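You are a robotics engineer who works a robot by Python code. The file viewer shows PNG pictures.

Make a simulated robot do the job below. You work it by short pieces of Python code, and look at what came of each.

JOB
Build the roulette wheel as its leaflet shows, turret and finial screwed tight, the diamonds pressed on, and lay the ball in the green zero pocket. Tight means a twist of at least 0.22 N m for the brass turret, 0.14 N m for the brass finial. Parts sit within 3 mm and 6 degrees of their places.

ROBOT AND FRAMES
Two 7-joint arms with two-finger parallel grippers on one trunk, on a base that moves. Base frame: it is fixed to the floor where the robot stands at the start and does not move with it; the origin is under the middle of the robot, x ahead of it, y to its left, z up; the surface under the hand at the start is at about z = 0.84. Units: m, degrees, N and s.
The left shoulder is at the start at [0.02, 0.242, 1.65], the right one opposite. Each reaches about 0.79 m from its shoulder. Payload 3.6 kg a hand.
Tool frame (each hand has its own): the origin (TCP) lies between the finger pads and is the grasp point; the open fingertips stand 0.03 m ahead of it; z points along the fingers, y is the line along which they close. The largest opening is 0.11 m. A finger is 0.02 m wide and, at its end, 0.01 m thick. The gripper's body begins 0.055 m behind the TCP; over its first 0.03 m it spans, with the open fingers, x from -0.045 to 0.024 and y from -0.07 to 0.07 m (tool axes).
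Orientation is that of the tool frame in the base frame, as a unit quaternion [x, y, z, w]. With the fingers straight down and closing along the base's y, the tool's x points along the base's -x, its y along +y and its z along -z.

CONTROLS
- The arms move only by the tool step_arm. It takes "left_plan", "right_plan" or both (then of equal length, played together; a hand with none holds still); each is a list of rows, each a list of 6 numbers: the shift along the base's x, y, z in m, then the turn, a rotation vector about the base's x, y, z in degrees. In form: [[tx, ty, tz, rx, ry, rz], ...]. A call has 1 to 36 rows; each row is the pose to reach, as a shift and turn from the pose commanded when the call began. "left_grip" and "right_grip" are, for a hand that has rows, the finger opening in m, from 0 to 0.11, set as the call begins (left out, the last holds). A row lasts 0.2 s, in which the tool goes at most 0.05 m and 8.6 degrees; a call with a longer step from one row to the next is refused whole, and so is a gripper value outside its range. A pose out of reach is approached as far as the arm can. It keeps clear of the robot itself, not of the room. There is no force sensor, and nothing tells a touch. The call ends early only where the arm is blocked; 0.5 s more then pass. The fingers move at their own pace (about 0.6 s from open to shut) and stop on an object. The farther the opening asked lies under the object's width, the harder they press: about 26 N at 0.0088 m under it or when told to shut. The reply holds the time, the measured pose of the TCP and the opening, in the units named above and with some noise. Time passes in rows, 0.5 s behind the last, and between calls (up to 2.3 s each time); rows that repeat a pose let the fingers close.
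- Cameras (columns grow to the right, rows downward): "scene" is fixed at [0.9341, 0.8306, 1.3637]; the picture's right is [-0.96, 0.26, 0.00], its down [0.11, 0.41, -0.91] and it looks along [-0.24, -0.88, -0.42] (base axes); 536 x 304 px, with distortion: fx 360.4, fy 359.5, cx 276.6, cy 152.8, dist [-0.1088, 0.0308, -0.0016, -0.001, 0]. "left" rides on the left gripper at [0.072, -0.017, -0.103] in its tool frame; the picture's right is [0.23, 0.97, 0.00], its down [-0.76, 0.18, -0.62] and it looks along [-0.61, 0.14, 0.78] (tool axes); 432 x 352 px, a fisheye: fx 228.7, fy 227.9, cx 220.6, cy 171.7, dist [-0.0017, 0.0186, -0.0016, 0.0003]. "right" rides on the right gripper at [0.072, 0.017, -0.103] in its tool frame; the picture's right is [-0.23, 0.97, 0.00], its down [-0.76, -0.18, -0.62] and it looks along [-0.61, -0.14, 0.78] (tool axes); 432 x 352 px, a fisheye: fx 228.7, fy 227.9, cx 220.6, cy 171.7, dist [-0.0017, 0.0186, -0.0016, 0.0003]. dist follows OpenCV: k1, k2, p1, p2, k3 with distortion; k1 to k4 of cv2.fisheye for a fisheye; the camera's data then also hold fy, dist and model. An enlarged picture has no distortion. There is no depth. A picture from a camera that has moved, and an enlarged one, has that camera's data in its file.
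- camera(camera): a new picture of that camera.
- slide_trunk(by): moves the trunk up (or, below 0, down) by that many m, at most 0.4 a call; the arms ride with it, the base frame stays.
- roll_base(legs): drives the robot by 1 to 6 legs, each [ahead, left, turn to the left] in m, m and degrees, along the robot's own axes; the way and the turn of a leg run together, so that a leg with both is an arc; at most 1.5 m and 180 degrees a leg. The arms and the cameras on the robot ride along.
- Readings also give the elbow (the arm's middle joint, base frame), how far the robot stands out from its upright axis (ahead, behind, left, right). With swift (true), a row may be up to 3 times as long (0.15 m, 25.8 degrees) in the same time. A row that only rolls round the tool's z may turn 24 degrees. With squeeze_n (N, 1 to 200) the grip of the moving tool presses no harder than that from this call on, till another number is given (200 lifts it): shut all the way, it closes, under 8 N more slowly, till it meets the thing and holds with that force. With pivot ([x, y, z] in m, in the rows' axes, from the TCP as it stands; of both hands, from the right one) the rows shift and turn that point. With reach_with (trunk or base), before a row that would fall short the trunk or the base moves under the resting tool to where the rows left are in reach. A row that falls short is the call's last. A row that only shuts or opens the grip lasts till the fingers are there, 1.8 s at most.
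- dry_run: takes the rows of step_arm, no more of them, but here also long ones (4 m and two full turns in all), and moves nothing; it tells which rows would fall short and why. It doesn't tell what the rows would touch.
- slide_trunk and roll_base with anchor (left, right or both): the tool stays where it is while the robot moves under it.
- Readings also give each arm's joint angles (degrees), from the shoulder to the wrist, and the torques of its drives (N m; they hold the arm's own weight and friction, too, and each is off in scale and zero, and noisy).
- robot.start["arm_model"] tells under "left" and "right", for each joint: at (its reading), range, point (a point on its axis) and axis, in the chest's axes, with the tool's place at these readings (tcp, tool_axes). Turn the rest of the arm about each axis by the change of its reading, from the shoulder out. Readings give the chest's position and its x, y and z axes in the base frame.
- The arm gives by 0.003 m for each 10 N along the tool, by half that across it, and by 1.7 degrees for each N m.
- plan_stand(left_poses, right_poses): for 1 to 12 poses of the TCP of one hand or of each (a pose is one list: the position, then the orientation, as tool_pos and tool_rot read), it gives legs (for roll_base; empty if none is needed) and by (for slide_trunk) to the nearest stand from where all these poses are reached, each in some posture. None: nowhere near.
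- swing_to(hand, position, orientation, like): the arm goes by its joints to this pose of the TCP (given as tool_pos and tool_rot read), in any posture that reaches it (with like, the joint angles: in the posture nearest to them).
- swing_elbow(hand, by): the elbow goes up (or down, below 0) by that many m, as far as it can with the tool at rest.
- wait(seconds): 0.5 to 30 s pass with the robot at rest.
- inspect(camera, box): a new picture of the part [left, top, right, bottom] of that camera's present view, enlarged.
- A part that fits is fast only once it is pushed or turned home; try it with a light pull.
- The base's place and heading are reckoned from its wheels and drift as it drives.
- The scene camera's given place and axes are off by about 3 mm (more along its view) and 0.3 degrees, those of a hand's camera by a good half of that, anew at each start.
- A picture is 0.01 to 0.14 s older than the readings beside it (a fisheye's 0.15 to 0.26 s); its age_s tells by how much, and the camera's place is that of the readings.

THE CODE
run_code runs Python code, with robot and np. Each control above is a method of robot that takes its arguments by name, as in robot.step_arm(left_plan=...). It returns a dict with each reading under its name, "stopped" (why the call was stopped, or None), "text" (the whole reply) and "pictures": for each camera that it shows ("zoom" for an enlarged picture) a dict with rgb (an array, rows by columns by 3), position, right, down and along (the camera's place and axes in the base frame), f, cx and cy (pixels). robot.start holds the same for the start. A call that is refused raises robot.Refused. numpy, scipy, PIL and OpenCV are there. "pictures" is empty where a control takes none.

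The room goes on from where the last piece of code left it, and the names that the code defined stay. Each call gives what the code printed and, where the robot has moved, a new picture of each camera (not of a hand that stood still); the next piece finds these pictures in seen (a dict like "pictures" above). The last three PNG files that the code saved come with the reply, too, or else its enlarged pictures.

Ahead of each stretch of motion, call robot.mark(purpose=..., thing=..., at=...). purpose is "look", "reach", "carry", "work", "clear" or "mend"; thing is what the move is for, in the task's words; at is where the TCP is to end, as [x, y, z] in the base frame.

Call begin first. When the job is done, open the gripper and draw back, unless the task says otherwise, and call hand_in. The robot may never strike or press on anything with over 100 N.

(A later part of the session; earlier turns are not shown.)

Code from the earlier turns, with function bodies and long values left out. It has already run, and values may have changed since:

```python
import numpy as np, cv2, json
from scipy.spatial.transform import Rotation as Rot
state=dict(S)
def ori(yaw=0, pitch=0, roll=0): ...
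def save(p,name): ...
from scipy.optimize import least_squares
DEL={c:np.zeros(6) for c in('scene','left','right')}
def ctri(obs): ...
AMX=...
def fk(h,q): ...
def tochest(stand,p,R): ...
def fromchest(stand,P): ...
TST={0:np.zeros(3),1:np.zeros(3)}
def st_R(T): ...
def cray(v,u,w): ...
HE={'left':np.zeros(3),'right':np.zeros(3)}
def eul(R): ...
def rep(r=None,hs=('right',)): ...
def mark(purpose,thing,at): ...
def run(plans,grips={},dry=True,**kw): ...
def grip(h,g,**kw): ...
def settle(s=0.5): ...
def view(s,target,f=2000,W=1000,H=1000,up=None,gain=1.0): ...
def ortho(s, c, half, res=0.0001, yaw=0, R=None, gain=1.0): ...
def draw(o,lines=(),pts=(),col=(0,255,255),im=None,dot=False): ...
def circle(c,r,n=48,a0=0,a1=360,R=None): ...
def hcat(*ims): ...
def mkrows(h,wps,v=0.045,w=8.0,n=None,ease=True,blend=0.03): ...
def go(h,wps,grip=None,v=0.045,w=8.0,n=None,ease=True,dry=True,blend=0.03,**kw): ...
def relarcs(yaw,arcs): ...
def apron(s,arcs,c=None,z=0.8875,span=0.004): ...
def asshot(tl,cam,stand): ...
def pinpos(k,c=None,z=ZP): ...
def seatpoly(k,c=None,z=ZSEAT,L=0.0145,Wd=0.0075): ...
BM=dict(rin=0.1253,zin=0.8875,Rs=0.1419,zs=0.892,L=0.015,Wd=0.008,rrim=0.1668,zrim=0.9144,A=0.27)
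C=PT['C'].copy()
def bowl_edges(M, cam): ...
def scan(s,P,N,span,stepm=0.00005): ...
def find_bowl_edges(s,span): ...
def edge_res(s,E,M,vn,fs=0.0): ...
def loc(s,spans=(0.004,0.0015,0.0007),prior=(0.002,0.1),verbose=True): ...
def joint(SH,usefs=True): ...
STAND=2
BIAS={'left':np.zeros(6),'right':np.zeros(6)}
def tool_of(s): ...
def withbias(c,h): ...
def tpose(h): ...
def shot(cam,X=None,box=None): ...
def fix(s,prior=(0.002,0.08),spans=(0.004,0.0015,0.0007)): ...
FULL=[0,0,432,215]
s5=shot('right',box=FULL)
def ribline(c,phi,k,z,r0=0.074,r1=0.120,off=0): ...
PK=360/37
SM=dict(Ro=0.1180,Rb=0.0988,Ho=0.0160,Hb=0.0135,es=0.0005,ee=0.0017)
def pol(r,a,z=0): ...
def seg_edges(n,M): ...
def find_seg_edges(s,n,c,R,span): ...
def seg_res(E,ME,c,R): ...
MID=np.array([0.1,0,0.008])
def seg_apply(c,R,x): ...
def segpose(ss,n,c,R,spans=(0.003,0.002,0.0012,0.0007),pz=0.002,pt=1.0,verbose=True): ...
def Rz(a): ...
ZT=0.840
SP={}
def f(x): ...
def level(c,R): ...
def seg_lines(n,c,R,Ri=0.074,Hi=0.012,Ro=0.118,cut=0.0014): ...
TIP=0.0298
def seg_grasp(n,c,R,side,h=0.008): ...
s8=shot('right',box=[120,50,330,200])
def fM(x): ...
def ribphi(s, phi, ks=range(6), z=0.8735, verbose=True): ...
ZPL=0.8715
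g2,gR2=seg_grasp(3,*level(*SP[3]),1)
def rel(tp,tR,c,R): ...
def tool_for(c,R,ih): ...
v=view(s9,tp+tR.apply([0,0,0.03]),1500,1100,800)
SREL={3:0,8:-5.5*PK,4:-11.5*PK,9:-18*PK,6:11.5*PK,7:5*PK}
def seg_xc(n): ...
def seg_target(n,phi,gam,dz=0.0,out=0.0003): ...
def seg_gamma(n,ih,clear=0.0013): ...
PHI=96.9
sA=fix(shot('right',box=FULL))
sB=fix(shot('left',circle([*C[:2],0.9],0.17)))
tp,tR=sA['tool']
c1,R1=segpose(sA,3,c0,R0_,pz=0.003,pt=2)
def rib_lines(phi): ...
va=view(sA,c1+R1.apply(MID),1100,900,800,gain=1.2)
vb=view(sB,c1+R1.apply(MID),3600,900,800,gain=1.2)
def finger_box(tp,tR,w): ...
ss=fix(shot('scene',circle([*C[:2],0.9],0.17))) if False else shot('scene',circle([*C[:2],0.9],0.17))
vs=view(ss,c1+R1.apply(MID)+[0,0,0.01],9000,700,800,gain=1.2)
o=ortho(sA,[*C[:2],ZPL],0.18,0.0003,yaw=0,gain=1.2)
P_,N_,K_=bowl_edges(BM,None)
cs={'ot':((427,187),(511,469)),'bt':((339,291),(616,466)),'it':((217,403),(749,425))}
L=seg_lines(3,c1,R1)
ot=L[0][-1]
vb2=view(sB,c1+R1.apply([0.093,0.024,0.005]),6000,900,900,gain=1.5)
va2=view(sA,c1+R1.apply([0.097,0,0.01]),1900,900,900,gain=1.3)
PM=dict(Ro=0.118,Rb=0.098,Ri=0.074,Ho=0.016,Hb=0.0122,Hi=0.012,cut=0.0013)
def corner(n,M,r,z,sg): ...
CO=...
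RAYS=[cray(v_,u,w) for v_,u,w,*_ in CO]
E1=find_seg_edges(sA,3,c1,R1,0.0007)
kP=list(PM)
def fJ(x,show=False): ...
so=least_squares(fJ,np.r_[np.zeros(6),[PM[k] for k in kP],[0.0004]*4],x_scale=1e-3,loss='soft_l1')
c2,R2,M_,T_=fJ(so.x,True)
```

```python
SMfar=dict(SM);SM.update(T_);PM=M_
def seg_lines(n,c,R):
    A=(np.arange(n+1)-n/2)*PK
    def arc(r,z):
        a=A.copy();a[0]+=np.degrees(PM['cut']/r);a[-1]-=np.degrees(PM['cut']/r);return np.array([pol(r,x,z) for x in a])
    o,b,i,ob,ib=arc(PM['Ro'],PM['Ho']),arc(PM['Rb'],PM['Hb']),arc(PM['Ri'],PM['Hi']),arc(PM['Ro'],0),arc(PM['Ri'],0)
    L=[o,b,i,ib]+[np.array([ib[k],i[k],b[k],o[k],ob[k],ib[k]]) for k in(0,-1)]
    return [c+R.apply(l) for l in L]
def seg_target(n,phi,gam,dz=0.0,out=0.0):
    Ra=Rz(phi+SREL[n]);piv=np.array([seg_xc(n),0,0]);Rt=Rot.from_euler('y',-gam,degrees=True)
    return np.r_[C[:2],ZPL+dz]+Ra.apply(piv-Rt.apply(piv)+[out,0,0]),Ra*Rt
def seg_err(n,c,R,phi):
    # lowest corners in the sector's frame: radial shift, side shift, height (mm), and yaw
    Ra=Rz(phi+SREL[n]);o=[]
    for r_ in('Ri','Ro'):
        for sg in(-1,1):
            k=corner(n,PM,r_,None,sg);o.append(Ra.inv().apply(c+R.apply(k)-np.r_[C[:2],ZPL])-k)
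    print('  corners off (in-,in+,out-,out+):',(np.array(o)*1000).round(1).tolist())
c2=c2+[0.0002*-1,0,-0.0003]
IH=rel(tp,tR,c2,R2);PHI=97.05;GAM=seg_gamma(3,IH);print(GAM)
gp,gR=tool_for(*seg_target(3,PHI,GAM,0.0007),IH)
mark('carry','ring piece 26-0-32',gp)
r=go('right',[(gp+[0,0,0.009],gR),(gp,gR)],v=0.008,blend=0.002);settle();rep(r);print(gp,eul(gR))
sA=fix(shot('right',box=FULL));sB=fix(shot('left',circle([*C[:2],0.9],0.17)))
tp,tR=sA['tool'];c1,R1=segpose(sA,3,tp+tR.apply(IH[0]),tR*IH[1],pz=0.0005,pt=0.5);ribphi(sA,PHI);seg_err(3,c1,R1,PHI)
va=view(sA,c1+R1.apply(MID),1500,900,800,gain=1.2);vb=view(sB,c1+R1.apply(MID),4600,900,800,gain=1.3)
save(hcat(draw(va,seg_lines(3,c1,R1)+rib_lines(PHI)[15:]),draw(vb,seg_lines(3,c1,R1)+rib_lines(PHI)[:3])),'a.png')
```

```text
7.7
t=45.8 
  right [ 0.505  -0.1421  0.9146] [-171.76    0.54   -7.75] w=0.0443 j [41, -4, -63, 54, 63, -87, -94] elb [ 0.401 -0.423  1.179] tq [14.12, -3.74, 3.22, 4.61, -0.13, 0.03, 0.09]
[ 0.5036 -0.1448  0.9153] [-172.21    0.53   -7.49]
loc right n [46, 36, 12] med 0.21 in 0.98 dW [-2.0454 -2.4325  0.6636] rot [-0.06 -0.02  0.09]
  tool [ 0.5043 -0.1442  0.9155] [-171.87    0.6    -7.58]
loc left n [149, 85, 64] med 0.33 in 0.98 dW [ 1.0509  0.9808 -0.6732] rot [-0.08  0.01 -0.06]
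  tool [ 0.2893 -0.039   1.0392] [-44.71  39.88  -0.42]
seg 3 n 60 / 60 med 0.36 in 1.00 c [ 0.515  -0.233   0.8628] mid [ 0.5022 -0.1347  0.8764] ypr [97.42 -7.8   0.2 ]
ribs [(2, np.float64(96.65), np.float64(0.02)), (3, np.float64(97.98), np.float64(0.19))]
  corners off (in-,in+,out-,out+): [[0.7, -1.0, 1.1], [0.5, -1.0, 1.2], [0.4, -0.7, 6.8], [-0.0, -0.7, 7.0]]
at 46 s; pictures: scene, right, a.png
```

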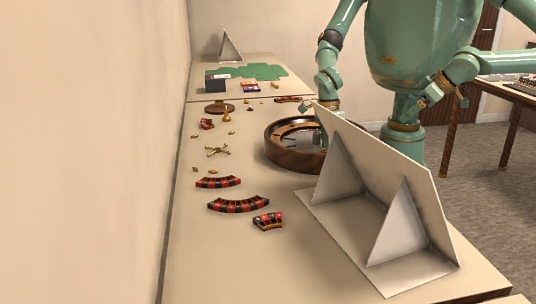

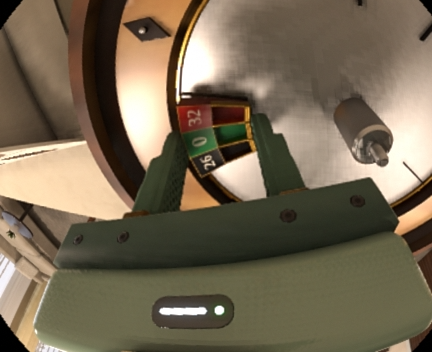

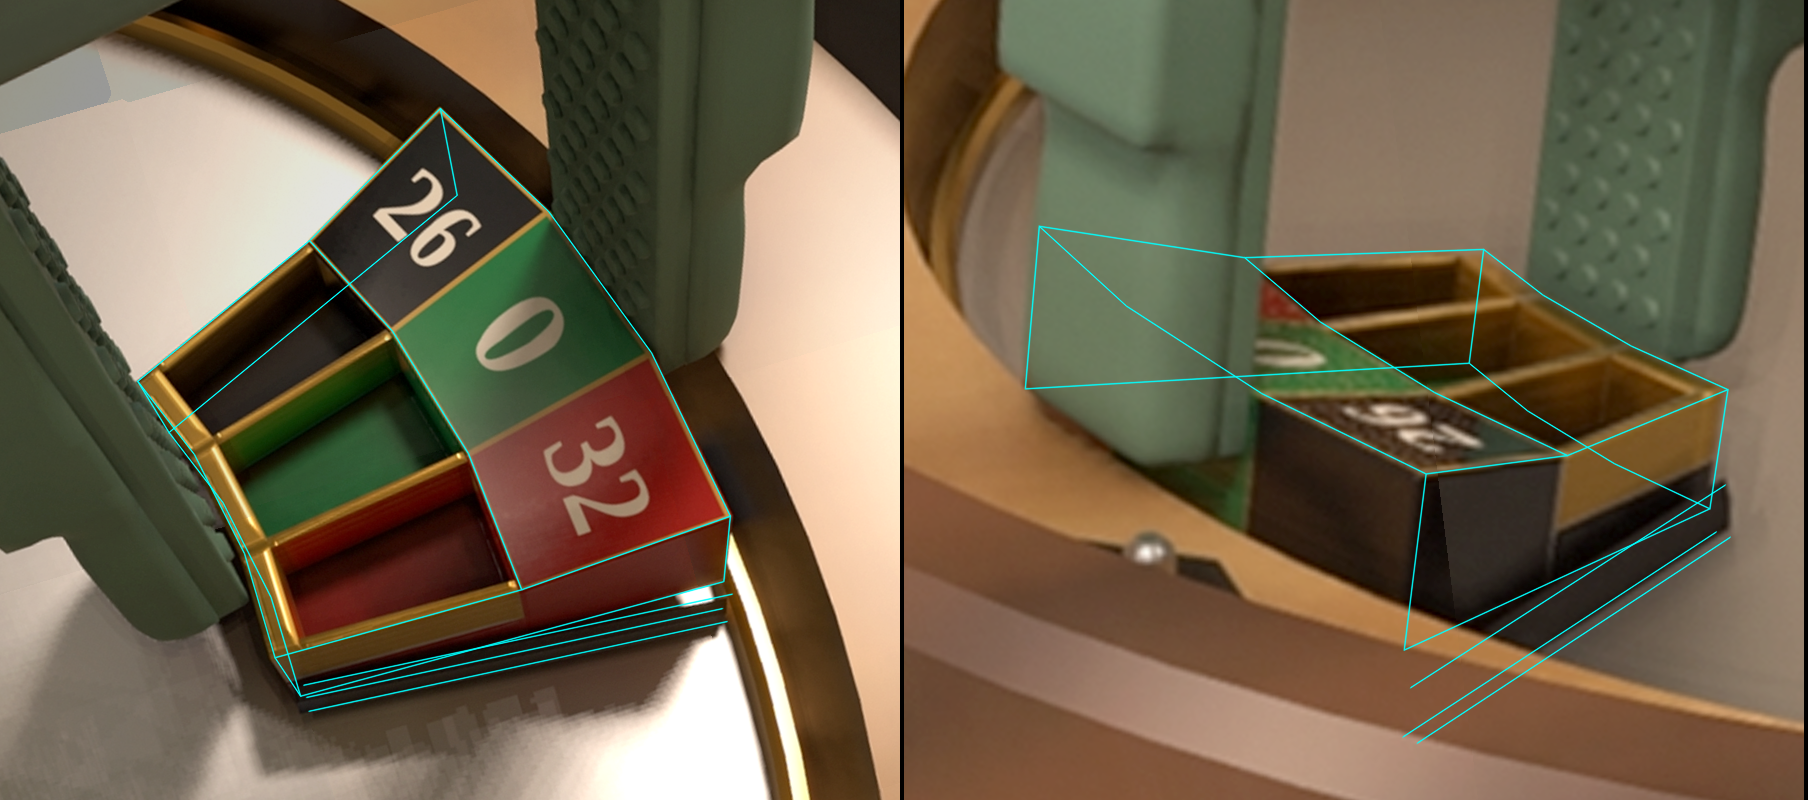

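```python
mark('clear','ring piece 26-0-32',tp)
r=grip('right',0.053);settle();rep(r)
sA=fix(shot('right',box=FULL));sB=shot('left',circle([*C[:2],0.9],0.17))
rb=ribphi(sA,PHI)
c1,R1=segpose(sA,3,*seg_target(3,96.6,0),pz=0.001,pt=3);seg_err(3,c1,R1,96.6)
va=view(sA,c1+R1.apply(MID),1500,900,800,gain=1.2);vb=view(sB,c1+R1.apply(MID),4600,900,800,gain=1.3)
save(hcat(draw(va,seg_lines(3,c1,R1)),draw(vb,seg_lines(3,*seg_target(3,96.6,0)))),'a.png')
```

```text
t=46.8 
  right [ 0.5045 -0.1439  0.9152] [-171.87    0.61   -7.57] w=0.0534 j [41, -4, -63, 54, 63, -87, -94] elb [ 0.401 -0.429  1.178] tq [13.9, -4.53, 3.26, 4.57, -0.07, 0.03, 0.05]
loc right n [47, 35, 13] med 0.25 in 0.98 dW [-2.0394 -2.4345  0.5738] rot [-0.06 -0.02  0.09]
  tool [ 0.5045 -0.144   0.9151] [-171.87    0.61   -7.56]
ribs [(2, np.float64(96.65), np.float64(0.03)), (3, np.float64(97.97), np.float64(0.17))]
seg 3 n 60 / 60 med 0.31 in 1.00 c [ 0.5139 -0.2338  0.8721] mid [ 0.5025 -0.1345  0.8723] ypr [96.53 -0.13 -0.44]
  corners off (in-,in+,out-,out+): [[0.5, -0.4, 0.9], [0.5, -0.4, 0.6], [0.5, -0.4, 1.1], [0.5, -0.4, 0.6]]
at 47 s; pictures: scene, right, a.png
```

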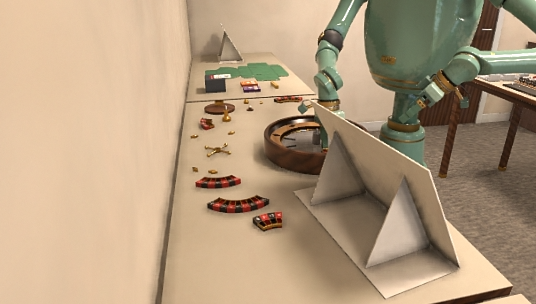

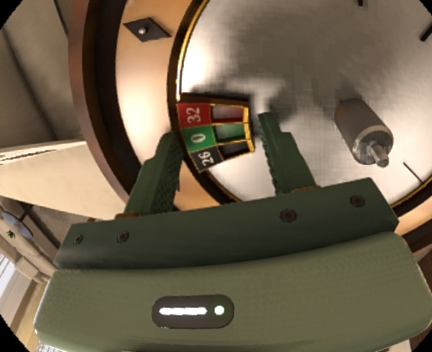

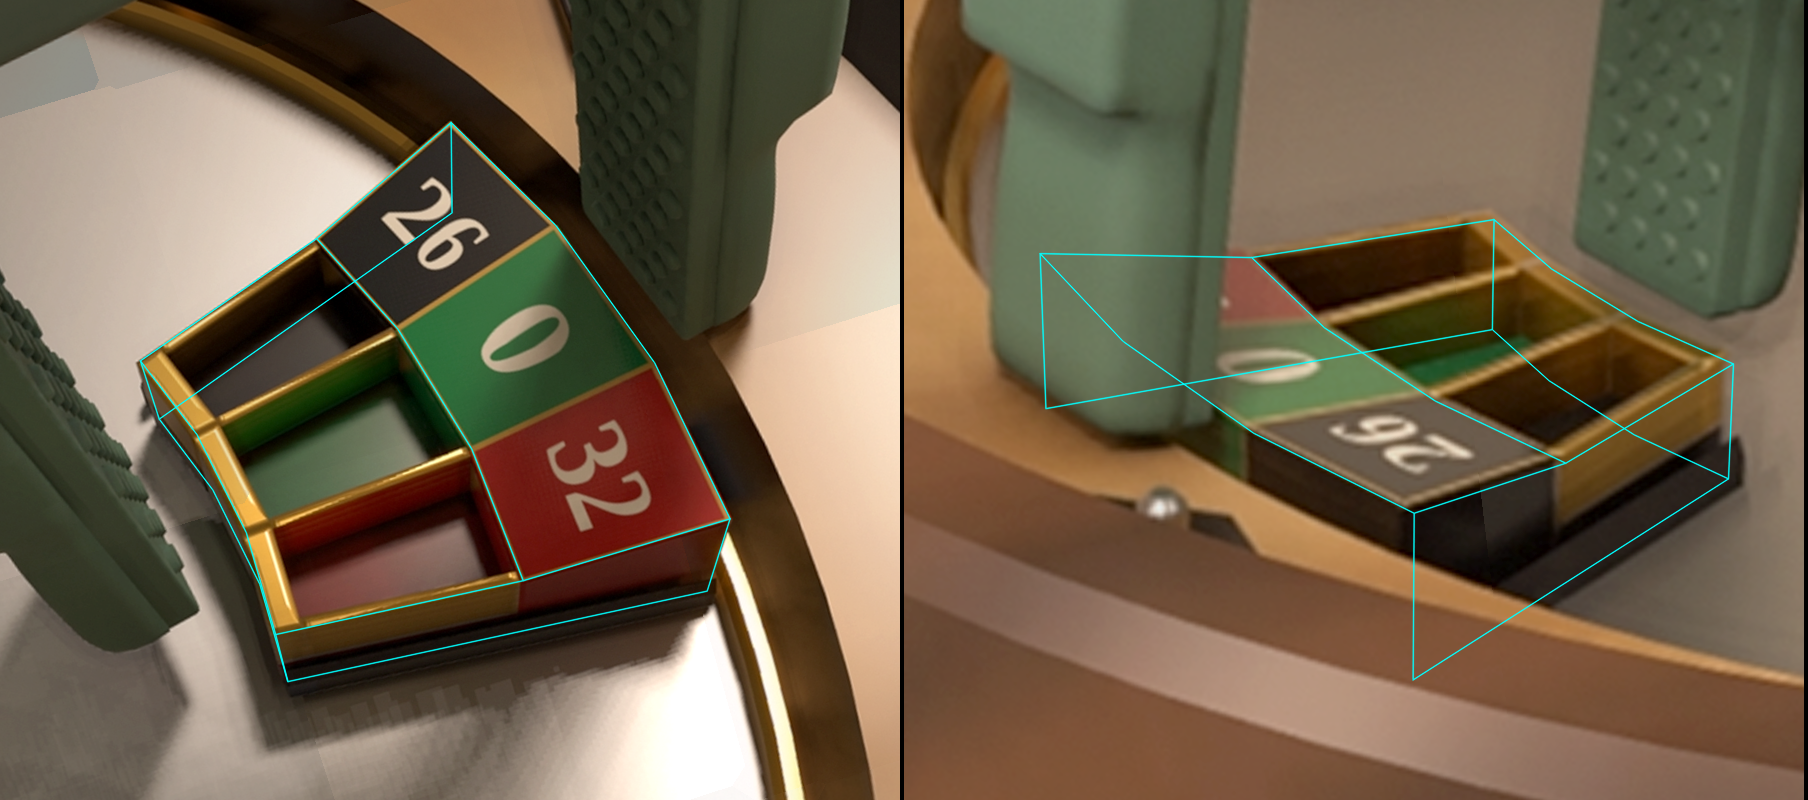

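```python
ZPL=0.872;PHI=96.6
def foldHE(h):
    sg=1 if h=='left' else -1
    al=np.array([-0.606,0.1415*sg,0.7827]);al/=np.linalg.norm(al);rt=np.array([0.2273*sg,0.9738,0]);rt-=al*(rt@al);rt/=np.linalg.norm(rt)
    DEL[h]=DEL[h].copy();DEL[h][:3]+=np.array([rt,np.cross(al,rt),al])@(-HE[h]);HE[h]=np.zeros(3)
p,R=tpose('right')
foldHE('right');BIAS['right']=np.zeros(6)
SP[8]=(np.array([0.4411,-0.7470,ZT]),Rz(-94.75))
gp,gR=seg_grasp(8,*SP[8],1,0.0085);print(gp,eul(gR))
mark('reach','ring piece 15 to 34',gp)
wps=[(p+[0,-0.003,0.05],R),([0.54,-0.30,0.985],ori(140)),([0.53,-0.55,0.985],ori(70)),([*gp[:2],0.945],gR),(gp,gR)]
rows=mkrows('right',wps,blend=0.04);print(len(rows))
r=run({'right':rows},{'right':0.057});settle();rep(r)
s8=shot('right',box=[100,10,340,210]);tp,tR=s8['tool']
SP[8]=segpose(s8,8,*SP[8],pz=0.003,pt=0.1);g2,gR2=seg_grasp(8,*level(*SP[8]),1,0.0085);print('to go',tR.inv().apply(g2-tp)*1000,eul(gR2)-eul(tR))
v=view(s8,tp+tR.apply([0.01,0,0.03]),800,900,1000);save(draw(v,seg_lines(8,*SP[8])),'a.png')
```

```text
[ 0.4332 -0.8421  0.8783] [-4.75 -0.    0.  ]
31
Traceback (most recent call last):
  File "code46", line 13, in <module>
    r=run({'right':rows},{'right':0.057});settle();rep(r)
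  File "code21", line 23, in run
    if 'every row is in reach' not in d: raise RuntimeError('dry run: '+d)
                                         ^^^^^^^^^^^^^^^^^^^^^^^^^^^^^^^^^
RuntimeError: dry run: right hand would fall short: row 26, 27, 28, 29, 30, 31 (row 26: joint 7 at its end (1 is at the shoulder); short by 0.016 m and 165.0 degrees; another posture of the arm reaches the last pose; with reach_with the robot looks for a place from which the rows are in reach)
at 47 s; pictures: scene
```

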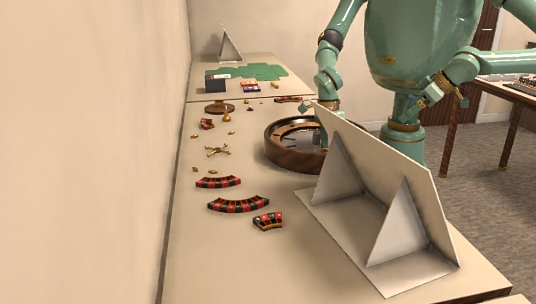

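```python
def unwrap(rows):
    out=[];prev=np.zeros(3)
    for r_ in rows:
        rv=np.array(r_[3:]);n=np.linalg.norm(rv)
        if n>1e-6: rv=min([rv*(1+360*k/n) for k in(-1,0,1)],key=lambda c:np.linalg.norm(c-prev))
        prev=rv;out.append([*r_[:3],*[float(x) for x in rv]])
    return out
_mk0=mkrows
def mkrows(*a,**k): return unwrap(_mk0(*a,**k))
rows=mkrows('right',wps,blend=0.04);print(np.array(rows)[22:,3:].round(1))
r=run({'right':rows},{'right':0.057});settle();rep(r)
s8=shot('right',box=[100,10,340,210]);tp,tR=s8['tool']
SP[8]=segpose(s8,8,*SP[8],pz=0.003,pt=0.1);g2,gR2=seg_grasp(8,*level(*SP[8]),1,0.0085);print('to go',tR.inv().apply(g2-tp)*1000,eul(gR2)-eul(tR))
v=view(s8,tp+tR.apply([0.01,0,0.03]),800,900,1000);save(draw(v,seg_lines(8,*SP[8])),'a.png')
```

```text
[[  -4.2   10.  -159.5]
 [  -3.6   10.6 -167.2]
 [  -3.    11.3 -174.9]
 [  -2.3   12.  -182.6]
 [  -1.6   12.7 -190.3]
 [  -1.4   12.9 -192.3]
 [  -1.4   12.9 -192.3]
 [  -1.4   12.9 -192.3]
 [  -1.4   12.9 -192.3]]
t=53.9 
  right [ 0.4315 -0.8438  0.8786] [-4.84  0.1   0.09] w=0.0573 j [-39, 50, 16, 78, 80, -66, 19] elb [ 0.202 -0.804  1.24 ] tq [-1.52, 10.02, 5.11, 1.83, -0.13, -0.07, 0.07]
seg 8 n 149 / 160 med 0.25 in 1.00 c [ 0.4421 -0.7453  0.8401] mid [ 0.4339 -0.845   0.84  ] ypr [-94.71   0.04   0.16]
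to go [-2.4532  3.5852  0.3187] [ 0.13 -0.1  -0.09]
at 54 s; pictures: scene, right, a.png
```

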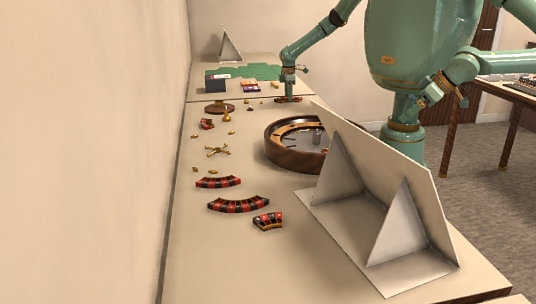

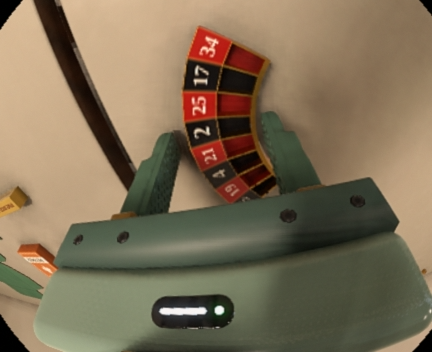

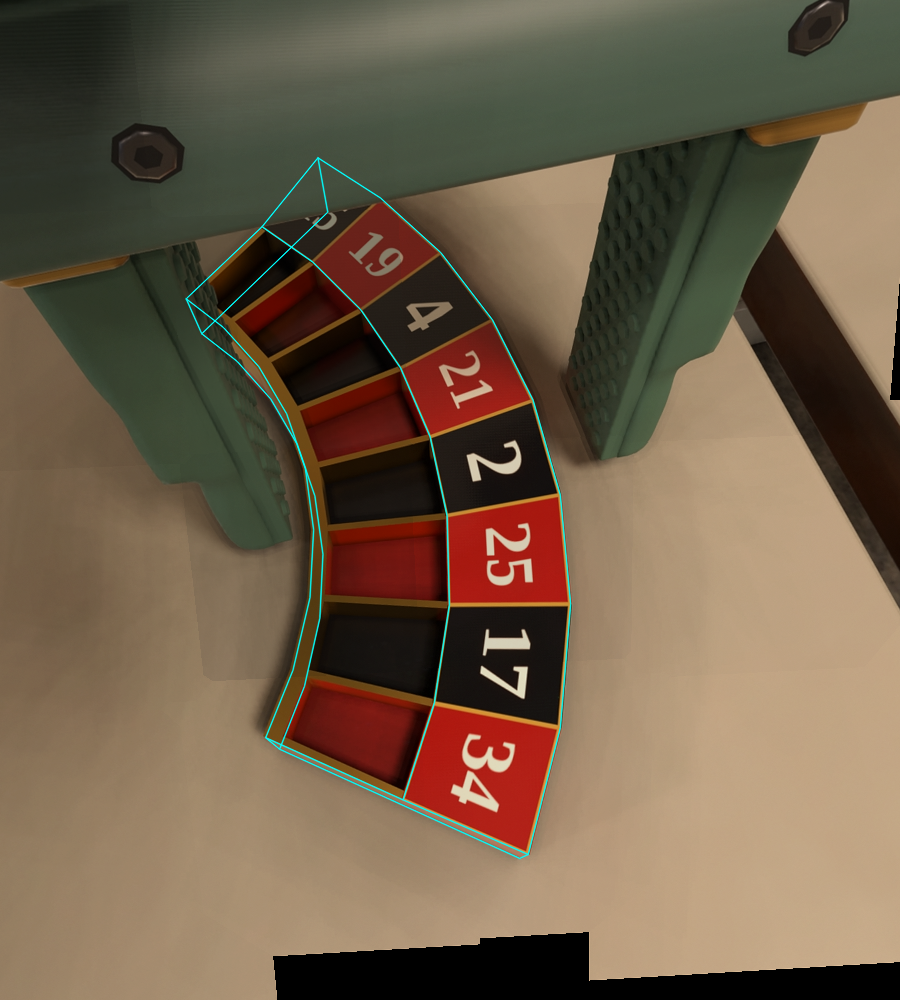

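```python
def seg_grasp(n,c,R,side,h=0.0085):
    a=R.as_euler('ZYX',degrees=True)[0]
    return c+R.apply([0.096,0,h+TIP]),ori(a+90*side)
def seg_pick(n,name,side=1):
    global IH
    g2,gR2=seg_grasp(n,*level(*SP[n]),side);tp,tR=tpose('right')
    mark('reach',name,g2)
    d=np.abs(tR.inv().apply(g2-tp))
    if d[0]>0.0015 or d[1]>0.0012 or d[2]>0.001: go('right',[(g2,gR2)],v=0.02,dry=False,n=None if d.max()>0.006 else 1)
    r=grip('right',0.0);settle();rep(r)
    s=shot('right',box=[100,10,340,210]);tp,tR=s['tool'];c_,R_=segpose(s,n,*SP[n],pz=0.003,pt=2)
    IH=rel(tp,tR,c_,R_);print('fingertips in piece frame',(R_.inv().apply(tp+tR.apply([0,0,TIP])-c_))*1000,'gamma',seg_gamma(n,IH))
def seg_look(n,phi,fixleft=True,fa=900,fb=2600,pz=0.001):
    global sA,sB,c1,R1,IH
    sA=fix(shot('right',box=FULL));sB=shot('left',circle([*C[:2],0.9],0.17))
    if fixleft: fix(sB)
    tp,tR=sA['tool'];c1,R1=segpose(sA,n,tp+tR.apply(IH[0]),tR*IH[1],pz=pz,pt=1.5);IH=rel(tp,tR,c1,R1);ribphi(sA,phi);seg_err(n,c1,R1,phi)
    va=view(sA,c1+R1.apply(MID)+tR.apply([0.008,0,0]),fa,900,1000,gain=1.2);vb=view(sB,c1+R1.apply(MID),fb,900,700,gain=1.3)
    ov=lambda v_:draw(v_,rib_lines(phi)[2::3],col=(255,0,255),im=draw(v_,seg_lines(n,c1,R1)))
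    save(hcat(ov(va),ov(vb)),'a.png')
seg_pick(8,'ring piece 15 to 34')
GAM=seg_gamma(8,IH);hp,hR=tool_for(*seg_target(8,PHI,GAM,0.019),IH);print(hp,eul(hR))
p,R=tpose('right')
mark('carry','ring piece 15 to 34',hp)
wps=[([*p[:2],0.96],R),([0.56,-0.55,0.99],ori(60)),([0.59,-0.22,0.985],ori(125,0,eul(hR)[2]*0.8)),([*hp[:2],hp[2]+0.022],hR),(hp,hR)]
rows=mkrows('right',wps,blend=0.04);print(len(rows))
r=run({'right':rows});settle();rep(r);seg_look(8,PHI,fa=750)
```

```text
t=55.8 
  right [ 0.4339 -0.8408  0.8789] [-4.77  0.06  0.11] w=0.0454 j [-39, 50, 15, 78, 80, -66, 19] elb [ 0.201 -0.804  1.24 ] tq [-0.8, 9.55, 4.92, 1.79, -0.13, -0.02, 0.1]
seg 8 n 149 / 160 med 0.24 in 0.99 c [ 0.4416 -0.7454  0.8412] mid [ 0.4334 -0.8451  0.8404] ypr [-94.68   0.44   0.12]
fingertips in piece frame [95.6141  0.1936  8.691 ] gamma 7.0
[ 0.5796 -0.1724  0.9337] [132.99  -0.04  -7.33]
24
t=61.5 
  right [ 0.5797 -0.1717  0.9334] [132.92   0.02  -7.33] w=0.0454 j [44, -2, -57, 51, 57, -88, -44] elb [ 0.416 -0.43   1.192] tq [15.64, -2.91, 3.2, 4.94, -0.17, -0.02, 0.1]
loc right n [37, 24, 22] med 0.37 in 0.99 dW [-0.8971 -0.3716  0.4295] rot [-0.22 -0.19 -0.06]
  tool [ 0.5792 -0.1724  0.9335] [132.86  -0.26  -7.32]
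loc left n [141, 98, 65] med 0.33 in 0.99 dW [ 1.1332  0.8236 -0.7314] rot [-0.08  0.01 -0.05]
  tool [ 0.2895 -0.039   1.0392] [-44.7   39.86  -0.43]
seg 8 n 129 / 160 med 0.35 in 0.98 c [ 0.5133 -0.2339  0.8837] mid [ 0.586  -0.1663  0.8958] ypr [42.91 -6.96 -0.19]
ribs [(1, np.float64(97.02), np.float64(0.05)), (2, np.float64(96.27), np.float64(0.02))]
  corners off (in-,in+,out-,out+): [[-0.6, 0.4, 19.0], [-0.3, 0.4, 18.7], [-0.9, 0.3, 23.2], [-0.4, 0.3, 22.8]]
at 62 s; pictures: scene, right, a.png
```

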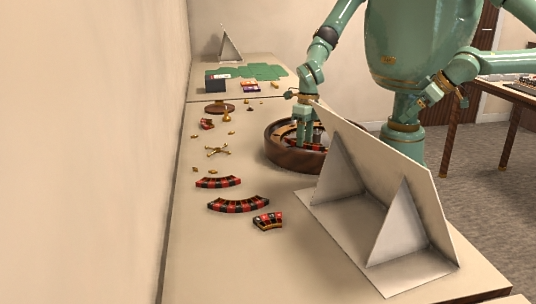

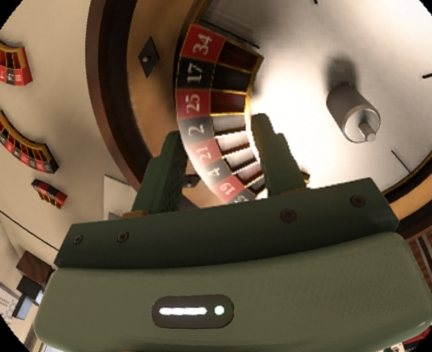

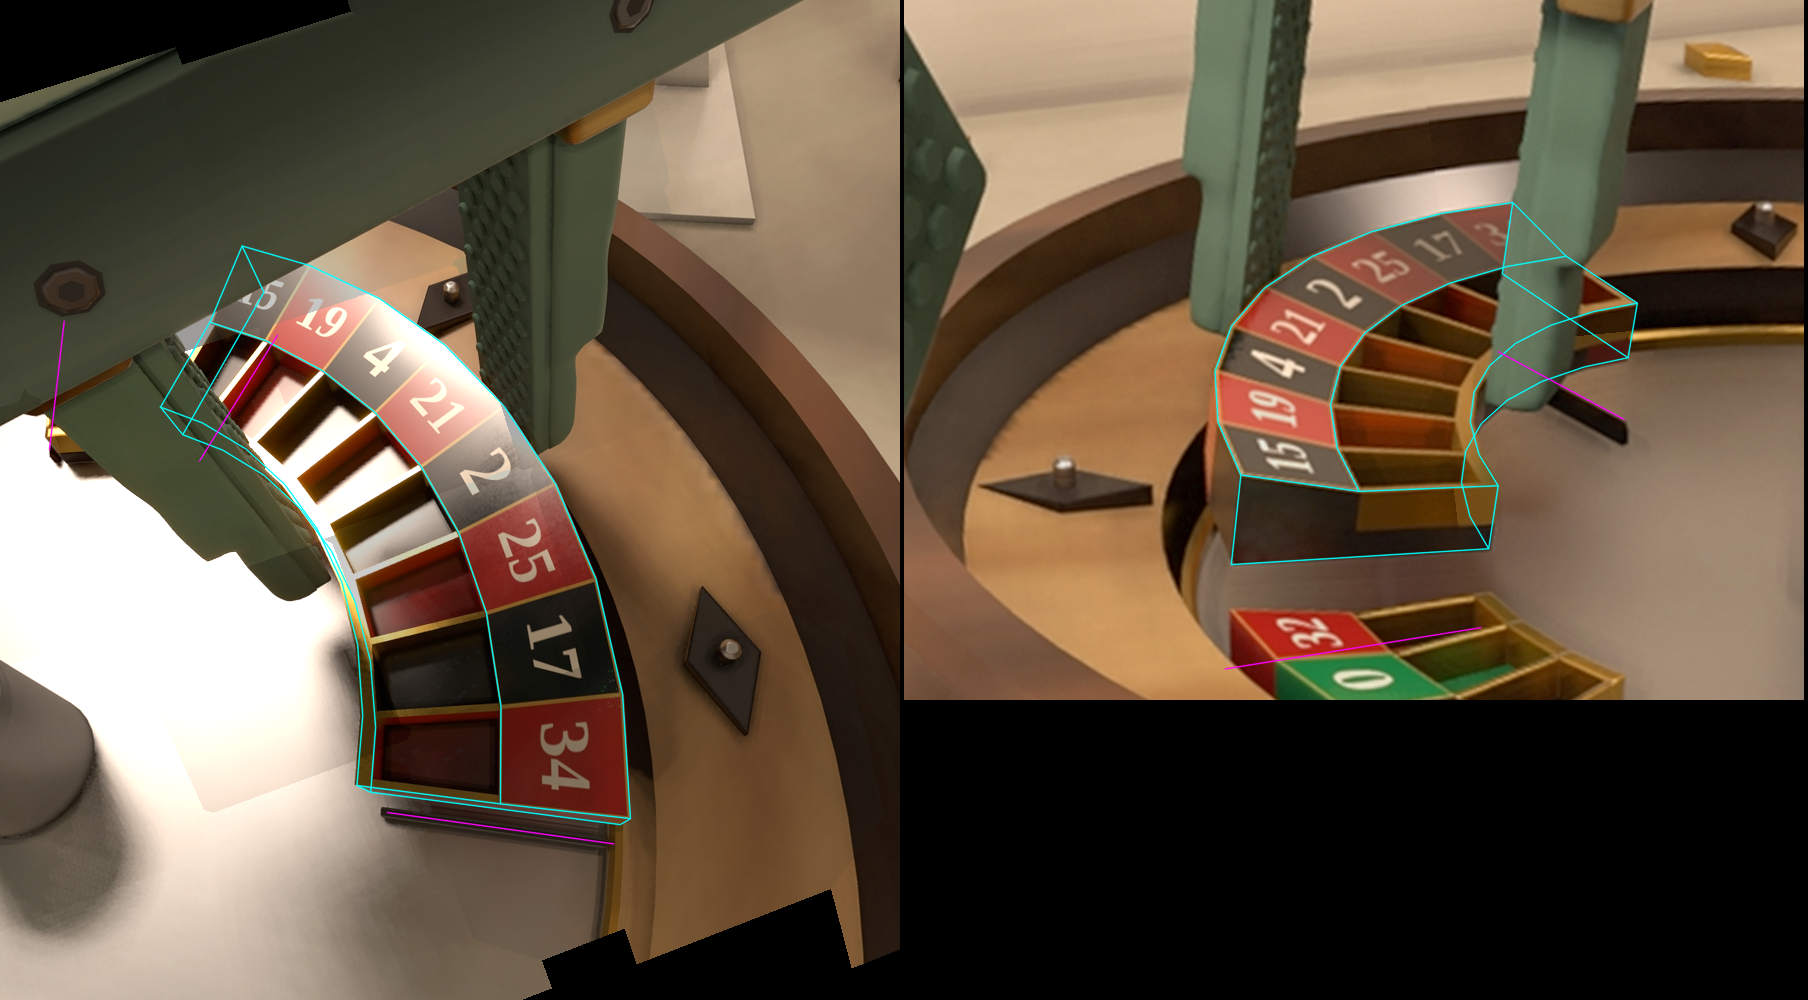

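```python
def seg_lower(n,name,phi,dz=0.0005,out=0.0003):
    GAM=seg_gamma(n,IH);gp,gR=tool_for(*seg_target(n,phi,GAM,dz,out),IH)
    mark('carry',name,gp);p,R=tpose('right')
    r=go('right',[([*gp[:2],p[2]-0.004],gR),(gp,gR)],v=0.007,blend=0.002);settle();rep(r);print('aim',gp,eul(gR),GAM)
def seg_release(n,name,phi,**k):
    global sA,sB,c1,R1
    mark('clear',name,tpose('right')[0]);r=grip('right',0.054);settle()
    sA=fix(shot('right',box=FULL));sB=shot('left',circle([*C[:2],0.9],0.17));rb=ribphi(sA,phi)
    c1,R1=segpose(sA,n,*seg_target(n,phi,0),pz=0.001,pt=3);seg_err(n,c1,R1,phi);print('phi by piece',R1.as_euler('ZYX',degrees=True)[0]-SREL[n])
    va=view(sA,c1+R1.apply(MID),k.get('fa',750),900,900,gain=1.2);vb=view(sB,c1+R1.apply(MID),k.get('fb',2600),900,700,gain=1.3)
    save(hcat(draw(va,seg_lines(n,c1,R1)),draw(vb,seg_lines(n,*seg_target(n,phi,0)))),'b.png')
seg_lower(8,'ring piece 15 to 34',96.5);seg_look(8,96.5,fa=750)
```

```text
t=63.0 
  right [ 0.5823 -0.1735  0.9152] [132.81  -0.42  -7.35] w=0.0454 j [44, -4, -58, 44, 56, -82, -48] elb [ 0.412 -0.418  1.193] tq [15.47, -3.14, 2.69, 4.58, -0.17, -0.05, 0.06]
aim [ 0.5801 -0.1724  0.9152] [132.95  -0.07  -7.36] 7.0
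loc right n [28, 35, 22] med 0.35 in 0.99 dW [-1.8482  0.9085  0.3992] rot [-0.14 -0.08 -0.02]
  tool [ 0.5811 -0.1721  0.9153] [132.84  -0.29  -7.32]
loc left n [142, 99, 65] med 0.35 in 0.99 dW [ 1.1312  0.8473 -0.8476] rot [-0.09  0.01 -0.05]
  tool [ 0.2895 -0.0391  1.0391] [-44.69  39.88  -0.43]
seg 8 n 129 / 160 med 0.35 in 1.00 c [ 0.5152 -0.2336  0.8657] mid [ 0.5879 -0.166   0.8777] ypr [42.9  -6.9  -0.23]
ribs [(1, np.float64(97.12), np.float64(0.05))]
  corners off (in-,in+,out-,out+): [[1.1, -0.5, 0.9], [1.3, -0.5, 0.6], [0.8, -0.6, 5.1], [1.1, -0.6, 4.6]]
at 63 s; pictures: scene, right, a.png
```

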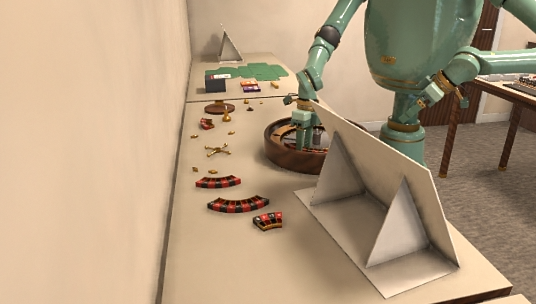

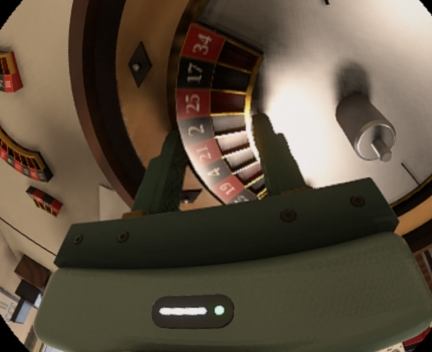

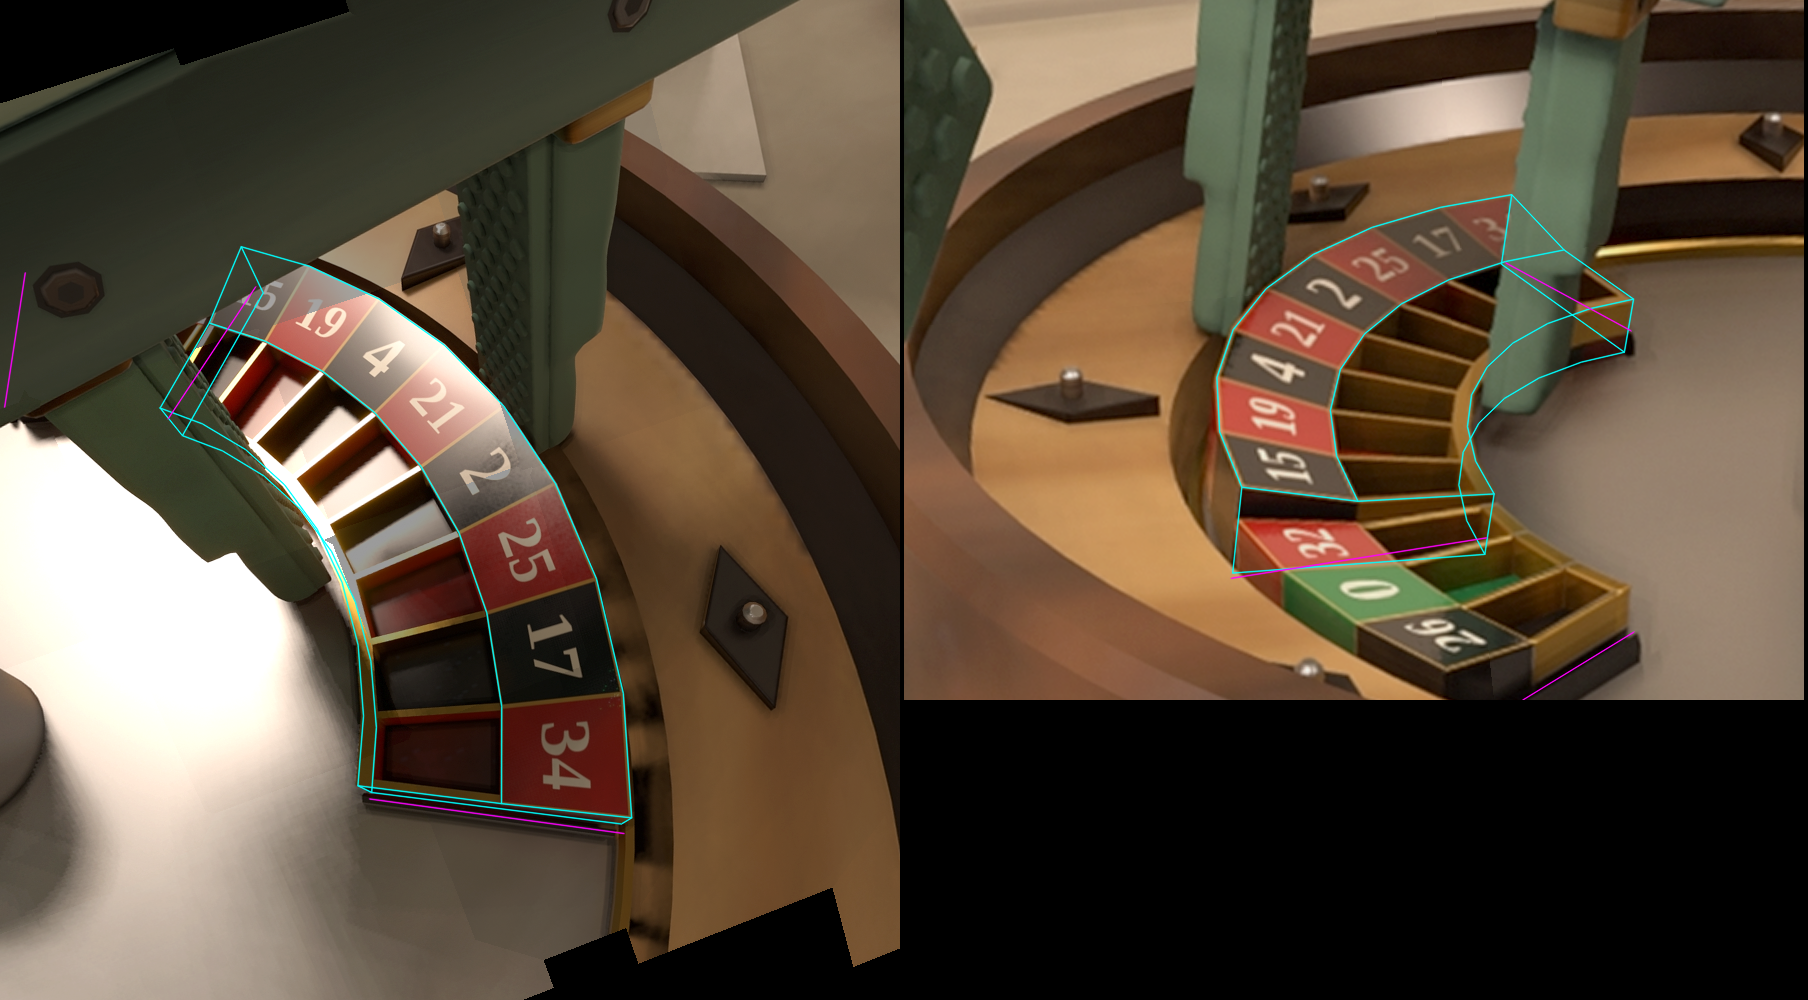

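```python
def nudge(h,d,rv=(0,0,0),n=1,**k):
    dB=st_R(TST[STAND]).T@np.array(d,float);rB=st_R(TST[STAND]).T@np.array(rv,float)
    return run({h:[[float(x)*(i+1)/n for x in(*dB,*rB)] for i in range(n)]},dry=False,**k)
nudge('right',Rz(96.5+SREL[8]).apply([-0.0007,0.0003,-0.0004]))
seg_release(8,'ring piece 15 to 34',96.5)
```

```text
loc right n [37, 32, 24] med 0.33 in 0.99 dW [-1.1521 -0.1027  0.5751] rot [-0.3  -0.17 -0.09]
  tool [ 0.5803 -0.1723  0.9148] [132.84  -0.2   -7.26]
ribs [(1, np.float64(97.19), np.float64(0.05))]
seg 8 n 83 / 160 med 0.37 in 1.00 c [ 0.5138 -0.2346  0.8714] mid [ 0.5868 -0.1663  0.8721] ypr [43.12 -0.4  -0.32]
  corners off (in-,in+,out-,out+): [[-0.0, -0.1, 0.1], [-0.2, -0.1, -0.4], [0.0, -0.0, 0.5], [-0.3, -0.0, -0.3]]
phi by piece 96.63395863481283
at 65 s; pictures: scene, right, b.png
```

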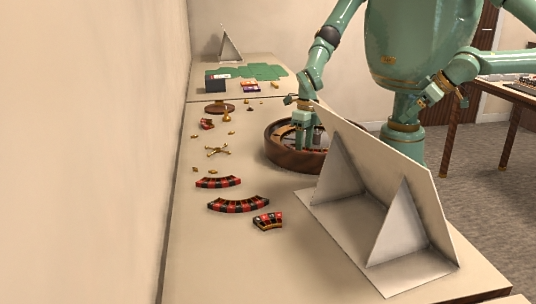

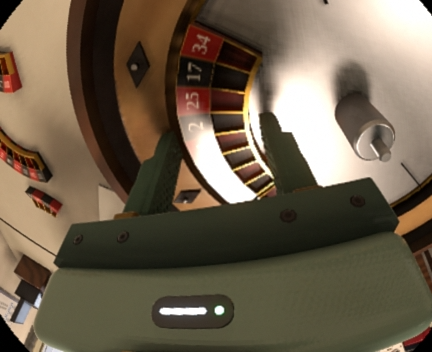

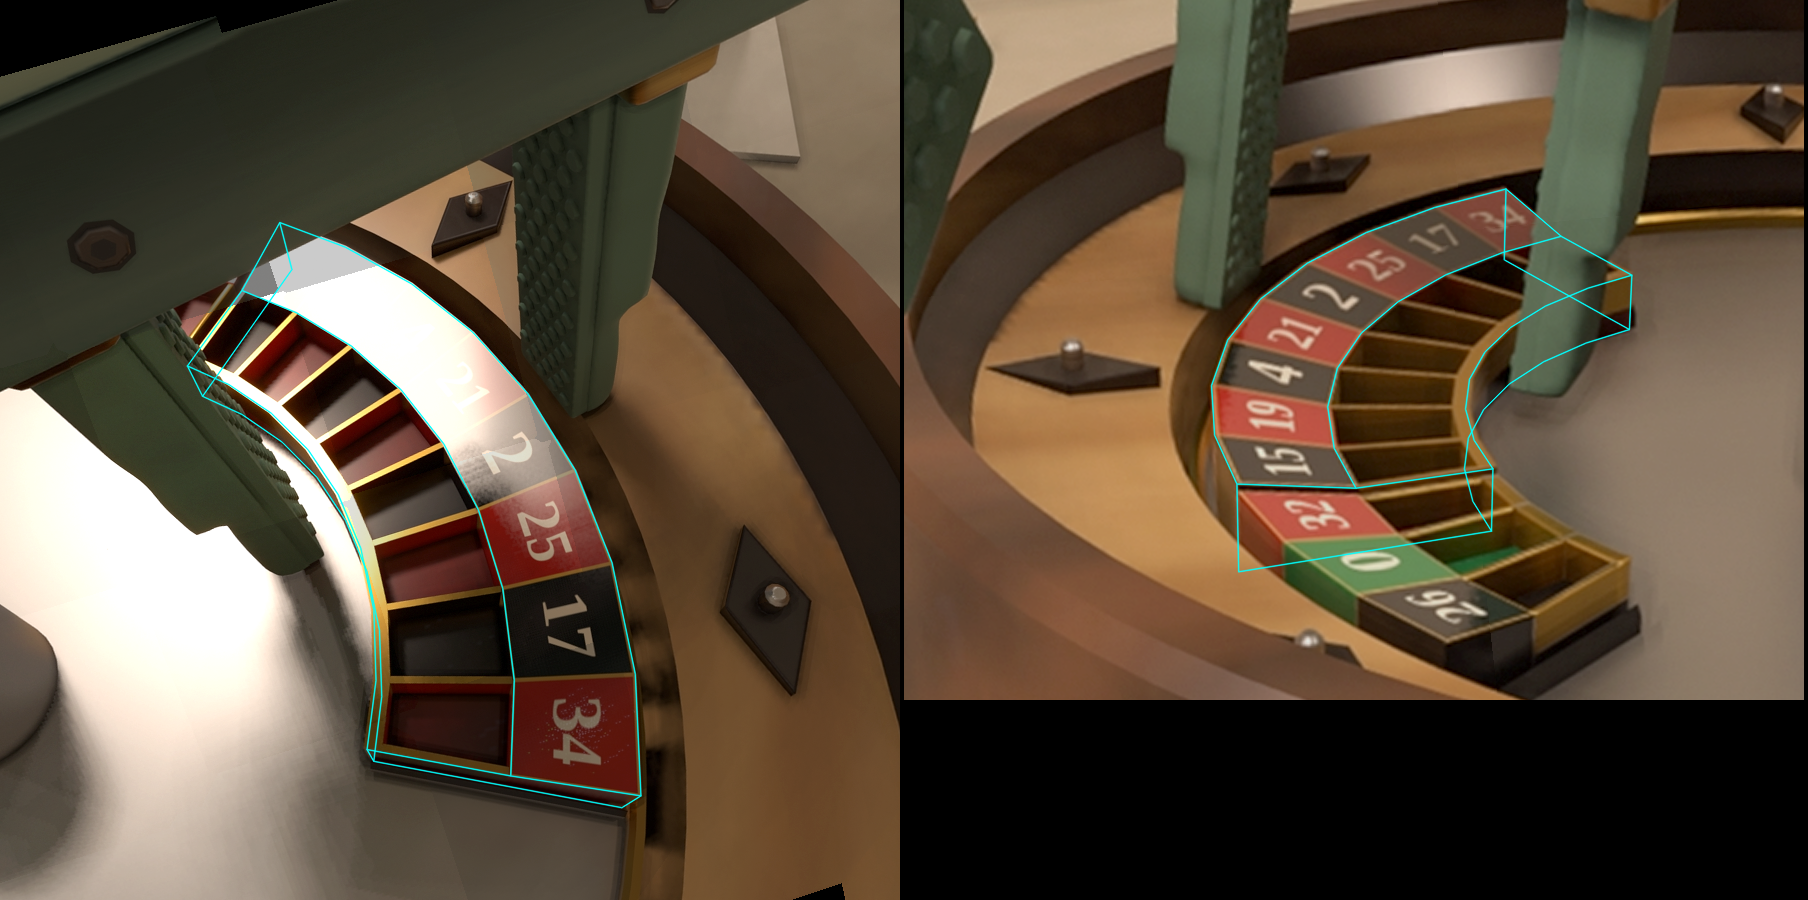

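```python
def swivel(h,q):
    t,R,P,A=fk(h,q);S_,E_,W_=P[1],P[3],P[5];a=(W_-S_)/np.linalg.norm(W_-S_);dn=np.array([0,0,-1.]);dn-=a*(dn@a);dn/=np.linalg.norm(dn);sd=np.cross(dn,a)*(-1 if h=='left' else 1)
    e=E_-S_;return np.degrees(np.arctan2(e@sd,e@dn))
for q in [[31,23,-30,52,60,-88,33],[28,3,-44,78,60,-117,72],[28,3,-48,65,52,-99,62],[-29,52,-3,113,69,-88,56],[19,39,-23,61,69,-85,2],[40,0,-62,62,64,-90,-90],[-39,50,16,78,80,-66,19],[44,-2,-57,51,57,-88,-44]]: print(round(swivel('right',q)),end=' ')
print()
def iksw(h,stand,p,R,sw,q0):
    pc,Rc=tochest(stand,p,R);m=AMX[h]
    def f(q):
        t,Rm,_,_=fk(h,q);return np.r_[(t-pc)*1000,Rot.from_matrix(Rc@Rm.T).as_rotvec()*300,(swivel(h,q)-sw)*0.02]
    s=least_squares(f,np.clip(q0,m['rg'][:,0]+2,m['rg'][:,1]-2),bounds=(m['rg'][:,0]+1,m['rg'][:,1]-1))
    return s.x,np.linalg.norm(s.fun[:6]),fromchest(stand,fk(h,s.x)[2])
def segdist(a,b,c,d):
    t=np.linspace(0,1,41)[:,None];return np.linalg.norm((a+(b-a)*t)[:,None]-(c+(d-c)*t)[None],axis=2).min()
ssc=shot('scene',box=[280,90,470,304]);vv=view(ssc,[0.58,0.2,0.97],1300,900,1000);save(vv,'a.png')
sg=1 if swivel('right',[31,23,-30,52,60,-88,33])>0 else -1
LT0=np.array([0.632,0.02,1.11]);LT1=np.array([0.572,0.44,1.11])
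for stand in [(0.155,-0.15,80,-0.24),(0.155,-0.19,85,-0.29),(0.155,-0.24,85,-0.34)]:
    print(stand)
    for nm,p,R in [('s4',[0.770,0.131,0.878],ori(4)),('s9',[0.8315,0.045,0.878],ori(172)),('s7',[0.8676,-0.091,0.878],ori(173)),('pl4',[0.60,-0.26,0.98],ori(75,0,-8)),('pl9',[0.532,-0.322,0.98],ori(11,0,-7))]:
        q,e,P=iksw('right',stand,p,R,45*sg,[0,40,0,60,70,-90,0]);print('  ',nm,'err %.1f'%e,q.round(),'elb',P[3].round(3),'clear %.3f'%min(segdist(P[3],P[5],LT0,LT1),segdist(P[1],P[3],LT0,LT1)))
```

```text
43 25 29 79 58 42 94 41 
(0.155, -0.15, 80, -0.24)
   s4 err 0.0 [ 27.  36.  -7.  35.  61. -81.  72.] elb [ 0.599 -0.064  1.196] clear 0.050
   s9 err 0.0 [  21.   41.    6.   31.   61.  -79. -111.] elb [ 0.62  -0.101  1.202] clear 0.103
   s7 err 0.0 [   1.   43.   31.   37.   61.  -82. -125.] elb [ 0.622 -0.182  1.192] clear 0.190
   pl4 err 0.0 [ -36.  -18.   68.  129.   58. -111.  -22.] elb [ 0.295 -0.327  1.156] clear 0.285
   pl9 err 0.0 [ -57.  -22.   57.  131.   61. -100.   44.] elb [ 0.261 -0.394  1.232] clear 0.341
(0.155, -0.19, 85, -0.29)
   s4 err 0.0 [ 21.  41.  -0.  48.  66. -93.  83.] elb [ 0.61  -0.096  1.149] clear 0.049
   s9 err 0.0 [ 11.  44.  15.  47.  66. -93. -98.] elb [ 0.626 -0.142  1.151] clear 0.116
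   s7 err 0.0 [  -9.   42.   41.   54.   67.  -96. -112.] elb [ 0.62  -0.223  1.141] clear 0.209
   pl4 err 0.0 [ -38.  -18.   71.  139.   70. -125.   -6.] elb [ 0.313 -0.364  1.111] clear 0.285
   pl9 err 0.0 [ -64.  -22.   56.  141.   69. -107.   57.] elb [ 0.28  -0.443  1.213] clear 0.341
(0.155, -0.24, 85, -0.34)
   s4 err 0.0 [ 34.  42. -10.  43.  71. -99.  87.] elb [ 0.616 -0.106  1.13 ] clear 0.055
   s9 err 0.0 [  20.   47.    7.   47.   71. -100.  -90.] elb [ 0.637 -0.162  1.123] clear 0.129
   s7 err 0.0 [  -5.   46.   36.   60.   73. -106. -100.] elb [ 0.634 -0.258  1.104] clear 0.229
   pl4 err 18.5 [ -49.    1.   59.  143.   86. -133.   26.] elb [ 0.41  -0.47   1.094] clear 0.281
   pl9 err 42.7 [ -64.   -8.   57.  143.   84. -119.   77.] elb [ 0.355 -0.513  1.159] clear 0.342
at 65 s; pictures: a.png
```

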